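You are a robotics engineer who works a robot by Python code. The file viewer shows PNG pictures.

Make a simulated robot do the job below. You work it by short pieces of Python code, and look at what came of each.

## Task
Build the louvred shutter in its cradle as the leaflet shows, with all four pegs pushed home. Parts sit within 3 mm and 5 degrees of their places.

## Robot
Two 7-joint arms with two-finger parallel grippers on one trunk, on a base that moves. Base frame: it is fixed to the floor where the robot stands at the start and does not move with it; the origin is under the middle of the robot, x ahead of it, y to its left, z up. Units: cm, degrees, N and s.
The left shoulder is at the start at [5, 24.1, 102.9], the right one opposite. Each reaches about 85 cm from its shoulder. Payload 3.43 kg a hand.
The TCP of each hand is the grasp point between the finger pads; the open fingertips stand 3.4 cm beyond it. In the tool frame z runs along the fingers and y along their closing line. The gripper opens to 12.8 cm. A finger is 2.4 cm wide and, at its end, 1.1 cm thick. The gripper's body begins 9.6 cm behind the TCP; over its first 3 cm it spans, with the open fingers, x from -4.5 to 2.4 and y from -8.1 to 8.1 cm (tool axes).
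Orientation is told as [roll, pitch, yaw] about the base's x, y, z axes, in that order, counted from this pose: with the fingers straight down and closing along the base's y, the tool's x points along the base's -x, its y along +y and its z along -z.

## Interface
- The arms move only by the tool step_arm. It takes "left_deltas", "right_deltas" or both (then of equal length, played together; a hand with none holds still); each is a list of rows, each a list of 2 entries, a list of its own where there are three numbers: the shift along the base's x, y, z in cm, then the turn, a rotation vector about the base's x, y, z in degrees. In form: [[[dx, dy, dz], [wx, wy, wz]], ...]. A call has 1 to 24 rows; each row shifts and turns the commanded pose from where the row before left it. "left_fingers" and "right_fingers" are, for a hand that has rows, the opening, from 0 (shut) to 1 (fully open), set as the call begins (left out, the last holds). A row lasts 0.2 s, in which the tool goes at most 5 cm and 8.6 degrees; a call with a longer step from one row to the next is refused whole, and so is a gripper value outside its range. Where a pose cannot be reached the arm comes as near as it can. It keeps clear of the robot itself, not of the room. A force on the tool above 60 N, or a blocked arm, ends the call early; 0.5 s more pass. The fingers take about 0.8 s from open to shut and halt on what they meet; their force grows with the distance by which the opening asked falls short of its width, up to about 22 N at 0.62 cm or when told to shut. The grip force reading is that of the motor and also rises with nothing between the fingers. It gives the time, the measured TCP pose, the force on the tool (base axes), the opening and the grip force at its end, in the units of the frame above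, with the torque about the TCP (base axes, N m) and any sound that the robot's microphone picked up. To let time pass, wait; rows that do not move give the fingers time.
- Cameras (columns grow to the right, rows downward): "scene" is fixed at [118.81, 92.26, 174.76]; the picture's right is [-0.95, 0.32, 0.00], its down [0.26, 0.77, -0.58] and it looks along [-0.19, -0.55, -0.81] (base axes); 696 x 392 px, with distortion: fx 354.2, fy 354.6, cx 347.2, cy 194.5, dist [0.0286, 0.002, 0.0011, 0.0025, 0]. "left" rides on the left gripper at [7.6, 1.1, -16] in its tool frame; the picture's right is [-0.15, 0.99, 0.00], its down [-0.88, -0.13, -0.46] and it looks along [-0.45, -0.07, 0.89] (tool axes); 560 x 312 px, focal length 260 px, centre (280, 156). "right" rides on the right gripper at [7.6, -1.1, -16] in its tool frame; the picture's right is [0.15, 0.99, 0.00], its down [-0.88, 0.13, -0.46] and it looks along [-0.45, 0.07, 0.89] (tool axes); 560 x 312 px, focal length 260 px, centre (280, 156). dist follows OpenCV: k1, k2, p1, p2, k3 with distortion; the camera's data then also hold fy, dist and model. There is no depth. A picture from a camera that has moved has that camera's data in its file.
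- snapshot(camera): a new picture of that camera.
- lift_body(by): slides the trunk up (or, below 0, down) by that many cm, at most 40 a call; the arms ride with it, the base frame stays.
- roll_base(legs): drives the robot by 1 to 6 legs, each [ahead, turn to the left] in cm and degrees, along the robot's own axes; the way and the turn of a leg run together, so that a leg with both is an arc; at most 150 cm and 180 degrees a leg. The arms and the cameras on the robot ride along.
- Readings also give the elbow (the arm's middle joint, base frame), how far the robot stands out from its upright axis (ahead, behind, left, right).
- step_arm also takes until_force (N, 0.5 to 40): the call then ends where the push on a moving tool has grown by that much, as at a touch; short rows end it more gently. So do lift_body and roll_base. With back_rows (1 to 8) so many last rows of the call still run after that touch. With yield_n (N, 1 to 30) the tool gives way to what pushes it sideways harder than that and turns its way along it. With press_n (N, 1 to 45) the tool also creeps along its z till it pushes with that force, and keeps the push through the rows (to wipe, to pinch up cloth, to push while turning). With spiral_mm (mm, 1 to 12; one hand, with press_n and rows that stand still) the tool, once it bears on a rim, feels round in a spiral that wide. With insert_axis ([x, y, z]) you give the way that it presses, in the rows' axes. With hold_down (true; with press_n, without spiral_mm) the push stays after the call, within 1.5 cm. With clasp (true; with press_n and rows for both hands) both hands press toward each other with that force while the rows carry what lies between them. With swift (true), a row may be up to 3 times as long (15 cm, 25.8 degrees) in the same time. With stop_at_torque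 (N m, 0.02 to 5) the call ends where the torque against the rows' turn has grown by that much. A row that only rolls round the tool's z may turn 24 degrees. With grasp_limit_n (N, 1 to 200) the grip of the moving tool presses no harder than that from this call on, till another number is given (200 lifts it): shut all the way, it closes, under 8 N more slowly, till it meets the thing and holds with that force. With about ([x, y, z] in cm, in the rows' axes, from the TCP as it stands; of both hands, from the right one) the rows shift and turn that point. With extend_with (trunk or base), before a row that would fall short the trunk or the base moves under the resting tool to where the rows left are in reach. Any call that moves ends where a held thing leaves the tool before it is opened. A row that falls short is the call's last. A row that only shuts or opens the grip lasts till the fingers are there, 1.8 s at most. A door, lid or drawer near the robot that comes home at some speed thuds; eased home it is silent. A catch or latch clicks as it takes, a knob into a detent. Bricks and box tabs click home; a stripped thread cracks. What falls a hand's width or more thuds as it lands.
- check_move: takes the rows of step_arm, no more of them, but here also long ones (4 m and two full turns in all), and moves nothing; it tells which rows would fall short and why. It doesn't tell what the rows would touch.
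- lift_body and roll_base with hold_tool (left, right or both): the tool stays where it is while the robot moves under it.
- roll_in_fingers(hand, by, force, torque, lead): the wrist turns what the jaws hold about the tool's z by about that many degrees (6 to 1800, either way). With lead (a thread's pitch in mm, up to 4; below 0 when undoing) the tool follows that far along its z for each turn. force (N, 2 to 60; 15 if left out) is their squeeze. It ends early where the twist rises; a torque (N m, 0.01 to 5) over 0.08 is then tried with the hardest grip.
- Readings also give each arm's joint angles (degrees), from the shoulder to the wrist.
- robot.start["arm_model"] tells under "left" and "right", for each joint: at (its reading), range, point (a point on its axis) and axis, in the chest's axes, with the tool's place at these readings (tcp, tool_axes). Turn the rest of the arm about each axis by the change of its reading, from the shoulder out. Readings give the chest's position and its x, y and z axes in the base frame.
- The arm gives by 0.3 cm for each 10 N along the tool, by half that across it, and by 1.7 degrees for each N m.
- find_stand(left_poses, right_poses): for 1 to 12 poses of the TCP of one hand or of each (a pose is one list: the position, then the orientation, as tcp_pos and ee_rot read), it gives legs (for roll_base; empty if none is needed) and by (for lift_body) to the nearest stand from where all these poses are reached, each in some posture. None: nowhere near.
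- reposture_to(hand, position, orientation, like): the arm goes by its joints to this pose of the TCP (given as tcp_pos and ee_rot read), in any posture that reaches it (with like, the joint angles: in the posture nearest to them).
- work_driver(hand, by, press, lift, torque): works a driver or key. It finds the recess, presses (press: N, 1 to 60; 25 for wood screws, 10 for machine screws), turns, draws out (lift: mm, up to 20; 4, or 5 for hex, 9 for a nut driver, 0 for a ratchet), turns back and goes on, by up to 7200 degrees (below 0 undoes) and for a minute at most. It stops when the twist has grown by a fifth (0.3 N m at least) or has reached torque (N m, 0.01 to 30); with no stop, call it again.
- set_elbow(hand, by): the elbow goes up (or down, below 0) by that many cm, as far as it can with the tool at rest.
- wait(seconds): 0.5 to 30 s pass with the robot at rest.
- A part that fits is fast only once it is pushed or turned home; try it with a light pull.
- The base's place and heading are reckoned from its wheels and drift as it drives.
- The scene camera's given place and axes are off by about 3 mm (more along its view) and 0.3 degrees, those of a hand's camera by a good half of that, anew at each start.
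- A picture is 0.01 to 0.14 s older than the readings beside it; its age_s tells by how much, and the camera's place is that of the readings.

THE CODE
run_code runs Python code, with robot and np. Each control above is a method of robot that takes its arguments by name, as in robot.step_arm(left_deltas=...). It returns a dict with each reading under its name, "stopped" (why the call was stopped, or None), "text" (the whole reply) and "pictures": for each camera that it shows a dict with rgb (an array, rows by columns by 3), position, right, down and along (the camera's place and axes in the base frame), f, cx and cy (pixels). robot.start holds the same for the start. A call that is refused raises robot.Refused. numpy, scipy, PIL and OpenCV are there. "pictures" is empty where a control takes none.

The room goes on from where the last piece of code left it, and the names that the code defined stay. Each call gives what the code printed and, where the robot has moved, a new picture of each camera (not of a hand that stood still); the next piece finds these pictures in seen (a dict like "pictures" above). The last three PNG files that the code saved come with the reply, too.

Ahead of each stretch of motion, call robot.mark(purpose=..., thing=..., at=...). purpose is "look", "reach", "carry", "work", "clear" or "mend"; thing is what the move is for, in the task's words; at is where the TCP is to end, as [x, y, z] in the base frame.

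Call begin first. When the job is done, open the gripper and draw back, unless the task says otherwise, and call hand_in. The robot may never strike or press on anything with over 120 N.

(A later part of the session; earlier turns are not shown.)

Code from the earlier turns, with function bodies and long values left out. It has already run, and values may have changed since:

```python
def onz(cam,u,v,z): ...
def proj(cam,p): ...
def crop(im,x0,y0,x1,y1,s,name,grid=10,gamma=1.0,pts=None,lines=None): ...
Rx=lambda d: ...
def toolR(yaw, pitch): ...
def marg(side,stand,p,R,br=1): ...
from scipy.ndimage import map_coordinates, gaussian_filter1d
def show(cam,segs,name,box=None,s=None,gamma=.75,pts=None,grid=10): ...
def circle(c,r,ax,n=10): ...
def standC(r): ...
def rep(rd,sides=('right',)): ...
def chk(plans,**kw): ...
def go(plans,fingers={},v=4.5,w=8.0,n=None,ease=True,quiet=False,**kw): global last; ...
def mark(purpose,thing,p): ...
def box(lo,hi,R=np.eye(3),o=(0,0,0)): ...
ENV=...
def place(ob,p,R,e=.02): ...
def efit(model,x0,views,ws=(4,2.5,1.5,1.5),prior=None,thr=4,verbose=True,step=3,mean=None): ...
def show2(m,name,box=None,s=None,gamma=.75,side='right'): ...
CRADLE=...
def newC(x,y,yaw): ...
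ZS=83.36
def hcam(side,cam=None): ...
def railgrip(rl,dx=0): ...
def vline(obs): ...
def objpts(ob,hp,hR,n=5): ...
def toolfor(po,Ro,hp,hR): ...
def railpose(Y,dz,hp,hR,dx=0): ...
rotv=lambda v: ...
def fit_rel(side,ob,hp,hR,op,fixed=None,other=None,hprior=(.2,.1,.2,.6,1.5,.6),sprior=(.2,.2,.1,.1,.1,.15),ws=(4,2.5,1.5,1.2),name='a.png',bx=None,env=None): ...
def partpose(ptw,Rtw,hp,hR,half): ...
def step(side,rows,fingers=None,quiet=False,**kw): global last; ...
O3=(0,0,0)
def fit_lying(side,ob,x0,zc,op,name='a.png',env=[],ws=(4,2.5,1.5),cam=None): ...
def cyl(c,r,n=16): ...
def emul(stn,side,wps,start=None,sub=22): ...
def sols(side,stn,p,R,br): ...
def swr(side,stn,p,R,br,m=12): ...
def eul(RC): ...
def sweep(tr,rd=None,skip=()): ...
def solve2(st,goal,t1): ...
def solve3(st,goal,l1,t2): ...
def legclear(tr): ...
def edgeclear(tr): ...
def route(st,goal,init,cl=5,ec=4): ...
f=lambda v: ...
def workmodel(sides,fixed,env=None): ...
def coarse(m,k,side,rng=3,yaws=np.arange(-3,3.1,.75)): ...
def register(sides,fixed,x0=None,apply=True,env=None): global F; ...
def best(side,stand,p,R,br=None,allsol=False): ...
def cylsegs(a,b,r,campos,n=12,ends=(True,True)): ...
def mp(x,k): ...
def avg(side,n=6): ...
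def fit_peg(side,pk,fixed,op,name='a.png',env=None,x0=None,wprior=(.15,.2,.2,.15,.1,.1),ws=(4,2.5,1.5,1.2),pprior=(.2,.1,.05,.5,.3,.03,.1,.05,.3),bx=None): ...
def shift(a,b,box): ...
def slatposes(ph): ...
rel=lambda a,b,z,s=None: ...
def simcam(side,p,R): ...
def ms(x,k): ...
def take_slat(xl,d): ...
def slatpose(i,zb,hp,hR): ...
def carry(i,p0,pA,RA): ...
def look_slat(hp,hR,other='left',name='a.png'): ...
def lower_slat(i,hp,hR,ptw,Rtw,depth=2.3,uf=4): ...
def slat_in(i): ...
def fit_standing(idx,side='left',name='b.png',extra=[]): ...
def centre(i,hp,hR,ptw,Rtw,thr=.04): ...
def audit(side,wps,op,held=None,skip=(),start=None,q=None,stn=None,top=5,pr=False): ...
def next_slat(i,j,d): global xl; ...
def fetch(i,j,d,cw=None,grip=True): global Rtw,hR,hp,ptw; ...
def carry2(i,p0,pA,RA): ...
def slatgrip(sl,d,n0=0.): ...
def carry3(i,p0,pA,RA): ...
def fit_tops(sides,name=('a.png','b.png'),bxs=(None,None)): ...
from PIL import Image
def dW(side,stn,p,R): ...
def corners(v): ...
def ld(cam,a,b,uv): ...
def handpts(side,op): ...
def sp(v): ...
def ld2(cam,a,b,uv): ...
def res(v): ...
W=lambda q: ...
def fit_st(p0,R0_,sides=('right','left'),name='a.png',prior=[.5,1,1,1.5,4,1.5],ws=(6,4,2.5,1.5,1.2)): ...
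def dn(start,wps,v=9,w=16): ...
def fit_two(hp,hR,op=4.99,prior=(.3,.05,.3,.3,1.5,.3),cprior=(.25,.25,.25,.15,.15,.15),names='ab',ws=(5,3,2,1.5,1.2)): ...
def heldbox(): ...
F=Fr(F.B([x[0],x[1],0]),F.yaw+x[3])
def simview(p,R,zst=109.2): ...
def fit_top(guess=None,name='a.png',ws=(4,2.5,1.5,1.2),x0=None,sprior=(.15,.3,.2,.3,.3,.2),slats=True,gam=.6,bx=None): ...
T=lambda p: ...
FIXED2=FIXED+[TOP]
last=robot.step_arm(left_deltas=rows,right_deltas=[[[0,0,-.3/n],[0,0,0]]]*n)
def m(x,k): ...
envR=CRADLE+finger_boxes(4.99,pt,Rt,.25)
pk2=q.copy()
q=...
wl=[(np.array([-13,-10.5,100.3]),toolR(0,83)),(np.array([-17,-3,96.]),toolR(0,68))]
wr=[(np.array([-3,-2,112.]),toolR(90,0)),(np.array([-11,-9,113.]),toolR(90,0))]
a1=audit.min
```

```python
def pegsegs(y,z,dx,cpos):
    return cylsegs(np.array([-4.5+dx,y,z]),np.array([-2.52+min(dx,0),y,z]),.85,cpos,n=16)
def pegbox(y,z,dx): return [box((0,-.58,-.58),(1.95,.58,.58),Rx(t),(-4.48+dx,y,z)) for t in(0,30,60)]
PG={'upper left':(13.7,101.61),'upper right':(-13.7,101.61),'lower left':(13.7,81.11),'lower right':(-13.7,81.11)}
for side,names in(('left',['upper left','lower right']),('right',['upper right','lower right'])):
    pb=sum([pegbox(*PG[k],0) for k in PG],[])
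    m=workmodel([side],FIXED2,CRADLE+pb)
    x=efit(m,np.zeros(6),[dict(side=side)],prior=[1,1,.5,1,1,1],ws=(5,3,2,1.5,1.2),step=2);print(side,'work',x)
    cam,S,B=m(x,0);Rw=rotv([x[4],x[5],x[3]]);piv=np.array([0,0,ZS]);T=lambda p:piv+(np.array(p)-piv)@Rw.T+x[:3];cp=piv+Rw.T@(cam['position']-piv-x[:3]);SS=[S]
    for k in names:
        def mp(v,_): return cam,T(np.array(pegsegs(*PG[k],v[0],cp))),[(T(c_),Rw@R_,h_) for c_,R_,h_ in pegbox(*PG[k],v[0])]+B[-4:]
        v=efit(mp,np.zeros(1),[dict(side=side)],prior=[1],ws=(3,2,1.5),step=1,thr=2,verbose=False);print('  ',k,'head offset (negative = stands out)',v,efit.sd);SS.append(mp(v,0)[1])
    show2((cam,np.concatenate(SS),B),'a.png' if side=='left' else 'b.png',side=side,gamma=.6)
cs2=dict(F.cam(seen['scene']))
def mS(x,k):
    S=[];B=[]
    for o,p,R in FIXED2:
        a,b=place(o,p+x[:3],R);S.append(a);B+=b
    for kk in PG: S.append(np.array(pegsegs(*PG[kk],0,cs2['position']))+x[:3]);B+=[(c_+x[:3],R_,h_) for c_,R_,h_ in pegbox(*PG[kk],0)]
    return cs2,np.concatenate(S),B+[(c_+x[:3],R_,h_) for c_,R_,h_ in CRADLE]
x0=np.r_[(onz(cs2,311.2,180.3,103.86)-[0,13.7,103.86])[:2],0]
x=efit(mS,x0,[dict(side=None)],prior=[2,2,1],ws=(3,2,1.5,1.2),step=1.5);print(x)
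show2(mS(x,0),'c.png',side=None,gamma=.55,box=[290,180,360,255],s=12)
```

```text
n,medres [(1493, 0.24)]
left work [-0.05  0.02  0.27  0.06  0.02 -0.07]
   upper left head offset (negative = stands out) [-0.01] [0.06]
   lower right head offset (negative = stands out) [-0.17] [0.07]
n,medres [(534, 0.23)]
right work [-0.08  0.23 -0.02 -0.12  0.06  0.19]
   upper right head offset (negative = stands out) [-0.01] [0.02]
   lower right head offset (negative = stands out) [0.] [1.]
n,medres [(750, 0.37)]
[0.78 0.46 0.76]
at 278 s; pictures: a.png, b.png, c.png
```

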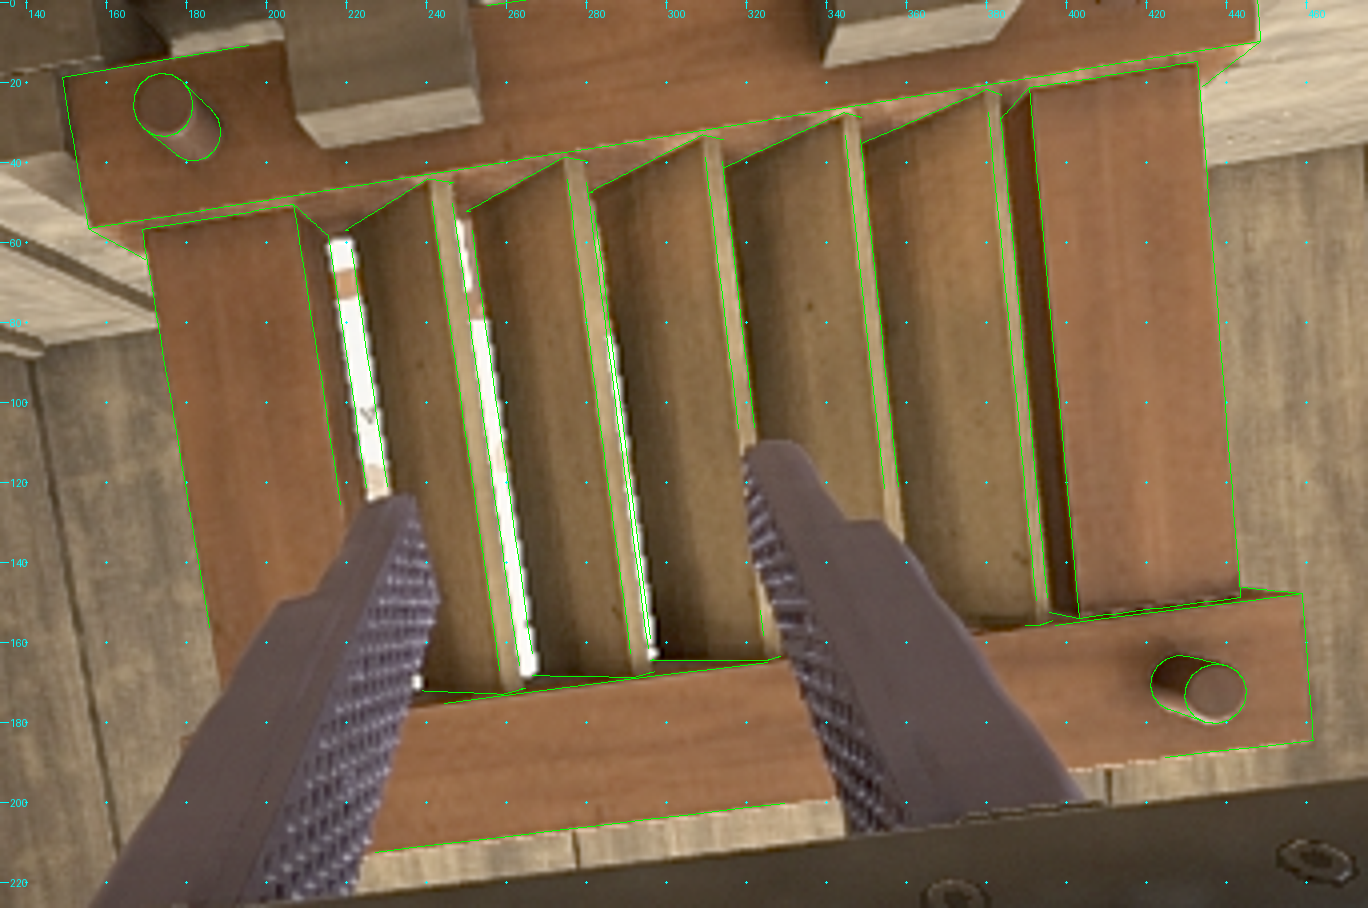

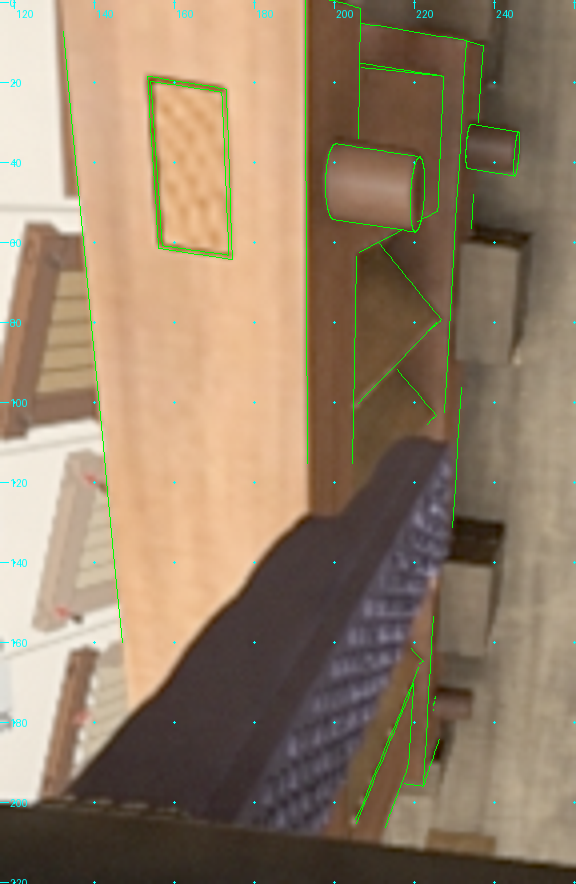

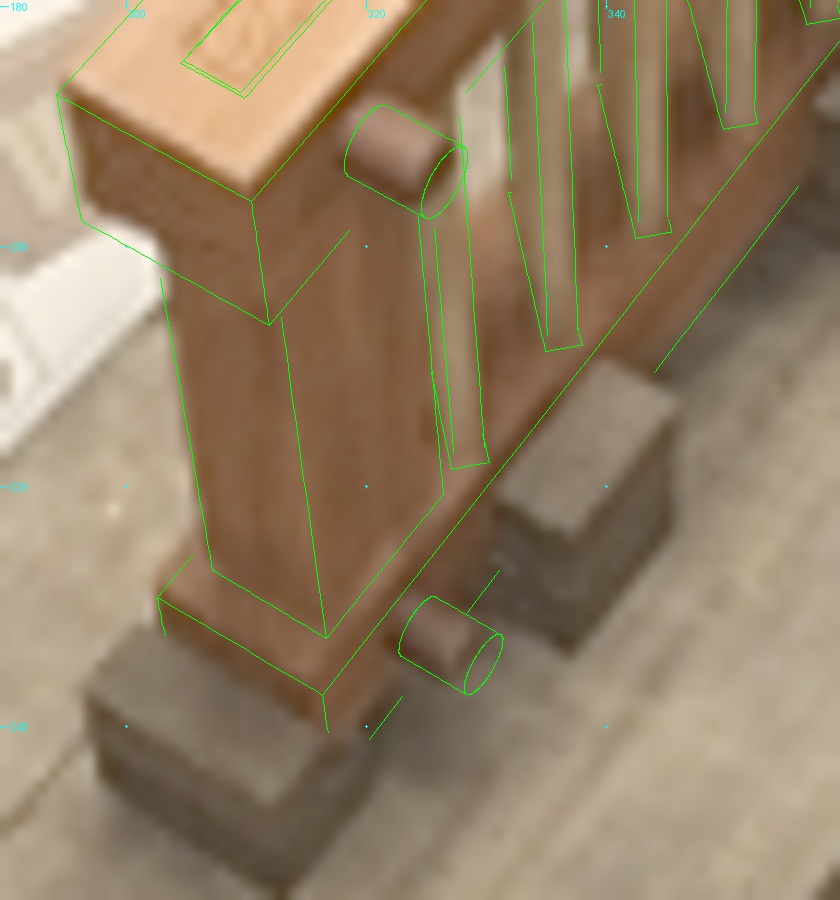

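```python
avg('right',16);avg('left',16)
cR=hcam('right');im=seen['right']['rgb']
crop(im,215,5,265,95,11,'a.png',gamma=.45,grid=5);crop(im,205,120,255,200,12,'b.png',gamma=.45,grid=5)
xw=np.array([-.08,.23,-.02])
def prof(y,z,x0,x1,dy=.35):
    X=np.arange(x0,x1,.02);out=[]
    for yy in np.linspace(-dy,dy,5):
        uv=proj(cR,np.c_[X,np.full_like(X,y+yy),np.full_like(X,z)]+xw);out.append(np.stack([map_coordinates(im[...,c],[uv[:,1],uv[:,0]],order=3) for c in range(3)],1))
    P_=np.mean(out,0);g=np.linalg.norm(np.gradient(P_,axis=0),axis=1);return round(X[np.argmax(g)],2),round(float(g.max()/.02),0)
print('upper R head end',prof(-13.7,102.46,-5.2,-3.8,.15))
print('lower R head end',prof(-13.7,81.96,-5.3,-3.8,.2),'lower L',prof(13.7,81.96,-5.3,-3.8,.2))
print('blocks',prof(-7.5,82,-5.8,-4.3,1),prof(7.5,82,-5.8,-4.3,1))
print('stile top front edge',prof(-16.8,83.36,-3.0,-2.0,.3),prof(-11.5,83.36,-2.9,-2.1,.3),'bottom edge',prof(-11.5,78.86,-3.1,-2.2,.3))
crop(seen['left']['rgb'],150,5,210,60,16,'c.png',gamma=.5,grid=5)
```

```text
upper R head end (np.float64(-4.5), 726.0)
lower R head end (np.float64(-4.76), 254.0) lower L (np.float64(-4.56), 198.0)
blocks (np.float64(-5.04), 329.0) (np.float64(-4.96), 264.0)
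stile top front edge (np.float64(-2.54), 139.0) (np.float64(-2.52), 194.0) bottom edge (np.float64(-2.9), 35.0)
at 278 s; pictures: a.png, b.png, c.png
```

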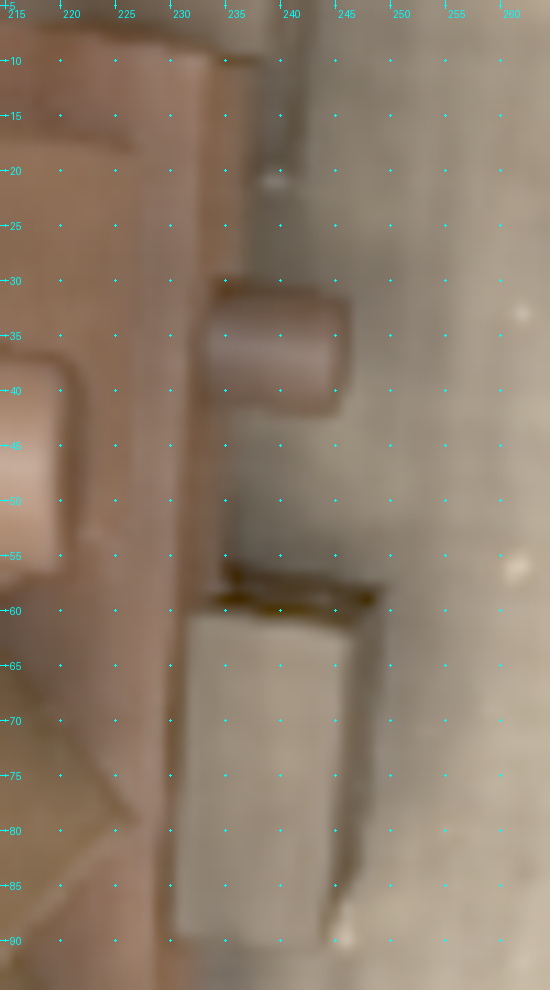

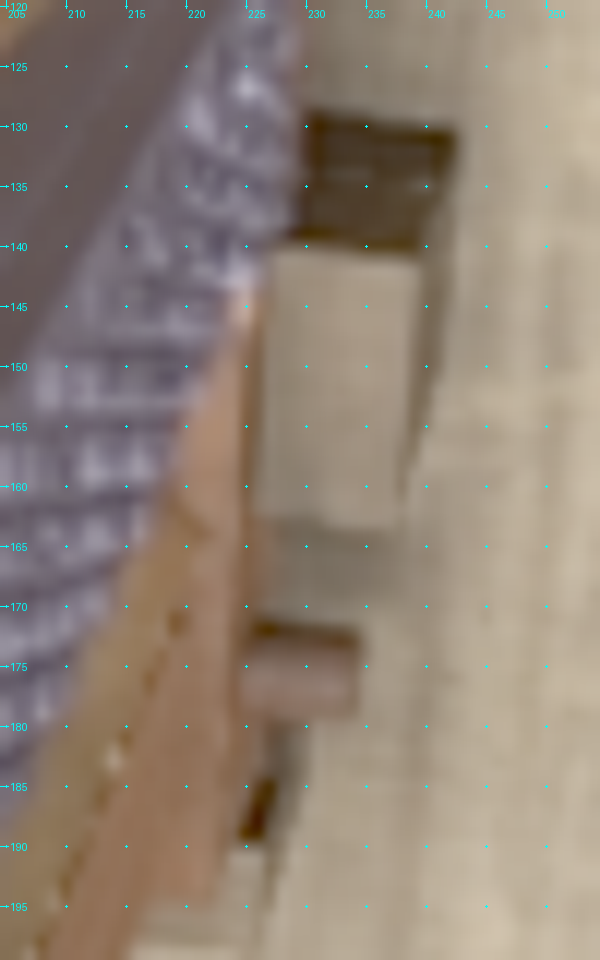

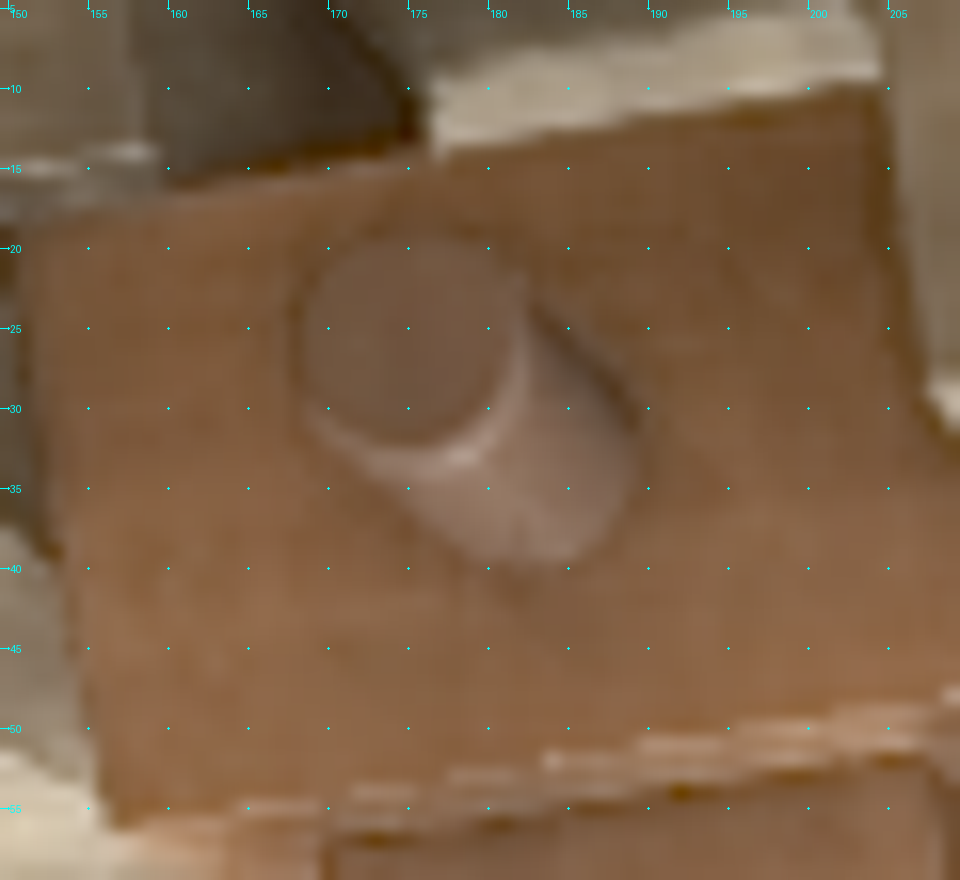

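```python
for y in(-13.7,13.7):
    X=np.arange(-2.2,-5.2,-.1);uv=proj(cR,np.c_[X,np.full_like(X,y),np.full_like(X,81.96)]+xw)
    print(y,[(round(a,1),int(b)) for a,b in zip(X.tolist(),map_coordinates(im.mean(-1),[uv[:,1],uv[:,0]],order=3))])
    print(' expected outline at',onz(cR,*proj(cR,np.array([-4.5,y,80.26])+xw),81.96+xw[2])[0]-xw[0])
cL=hcam('left');m=workmodel(['left'],FIXED2,CRADLE);x=efit(m,np.zeros(6),[dict(side='left')],prior=[1,1,.5,1,1,1],ws=(5,3,2,1.5,1.2),step=2)
Rw=rotv([x[4],x[5],x[3]]);piv=np.array([0,0,ZS]);T=lambda p:piv+(np.array(p)-piv)@Rw.T+x[:3]
for dx in(0,-.1,-.2): print(dx,proj(cL,T([-4.5+dx,-13.7,81.11])),proj(cL,T([-2.5+dx,-13.7,81.11])))
show(cL,T(np.array(circle((-4.5,-13.7,81.11),.85,0,24)+circle((-2.5,-13.7,81.11),.85,0,24))),'a.png',box=[155,10,200,50],s=20,gamma=.5)
```

```text
-13.7 [(-2.2, 48), (-2.3, 39), (-2.4, 29), (-2.5, 29), (-2.6, 35), (-2.7, 41), (-2.8, 43), (-2.9, 43), (-3.0, 43), (-3.1, 44), (-3.2, 45), (-3.3, 46), (-3.4, 47), (-3.5, 48), (-3.6, 50), (-3.7, 52), (-3.8, 53), (-3.9, 54), (-4.0, 55), (-4.1, 56), (-4.2, 58), (-4.3, 59), (-4.4, 53), (-4.5, 41), (-4.6, 33), (-4.7, 38), (-4.8, 53), (-4.9, 62), (-5.0, 61), (-5.1, 61)]
 expected outline at -4.685626129964853
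13.7 [(-2.2, 42), (-2.3, 36), (-2.4, 35), (-2.5, 41), (-2.6, 47), (-2.7, 49), (-2.8, 48), (-2.9, 46), (-3.0, 45), (-3.1, 45), (-3.2, 46), (-3.3, 47), (-3.4, 48), (-3.5, 49), (-3.6, 49), (-3.7, 49), (-3.8, 48), (-3.9, 49), (-4.0, 49), (-4.1, 49), (-4.2, 48), (-4.3, 45), (-4.4, 44), (-4.5, 50), (-4.6, 62), (-4.7, 71), (-4.8, 73), (-4.9, 73), (-5.0, 75), (-5.1, 78)]
 expected outline at -4.683744734154459
n,medres [(1504, 0.25)]
0 [174.92  26.37] [182.37  32.97]
-0.1 [174.52  26.01] [182.02  32.66]
-0.2 [174.12  25.66] [181.67  32.34]
at 278 s; pictures: a.png
```

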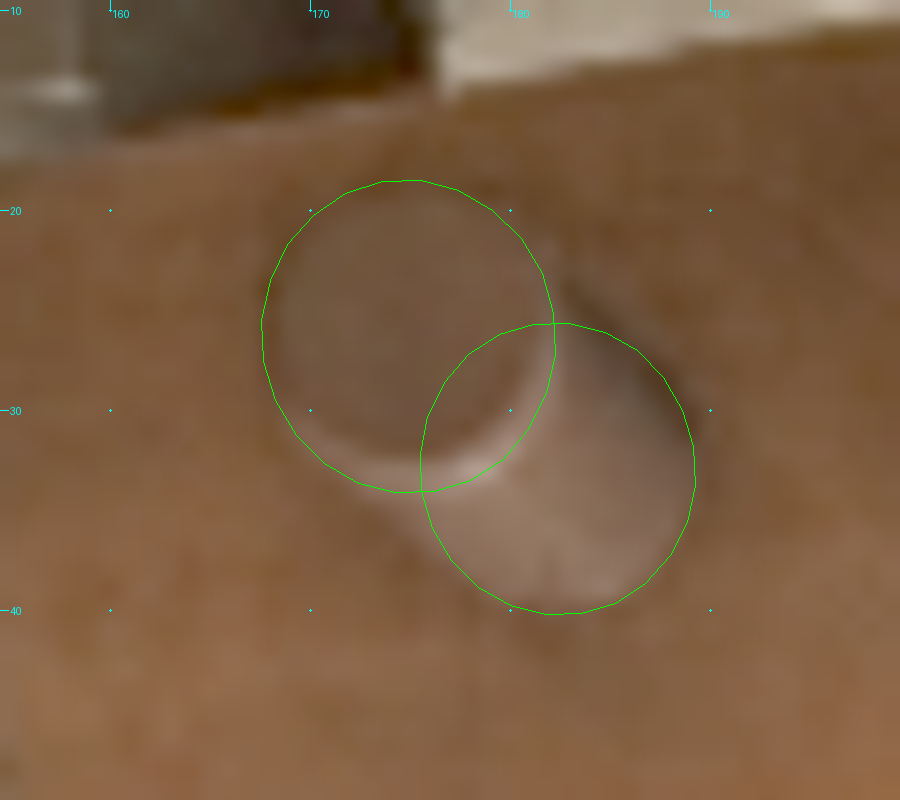

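Request:
hand_in()

```text
Handed in.
```

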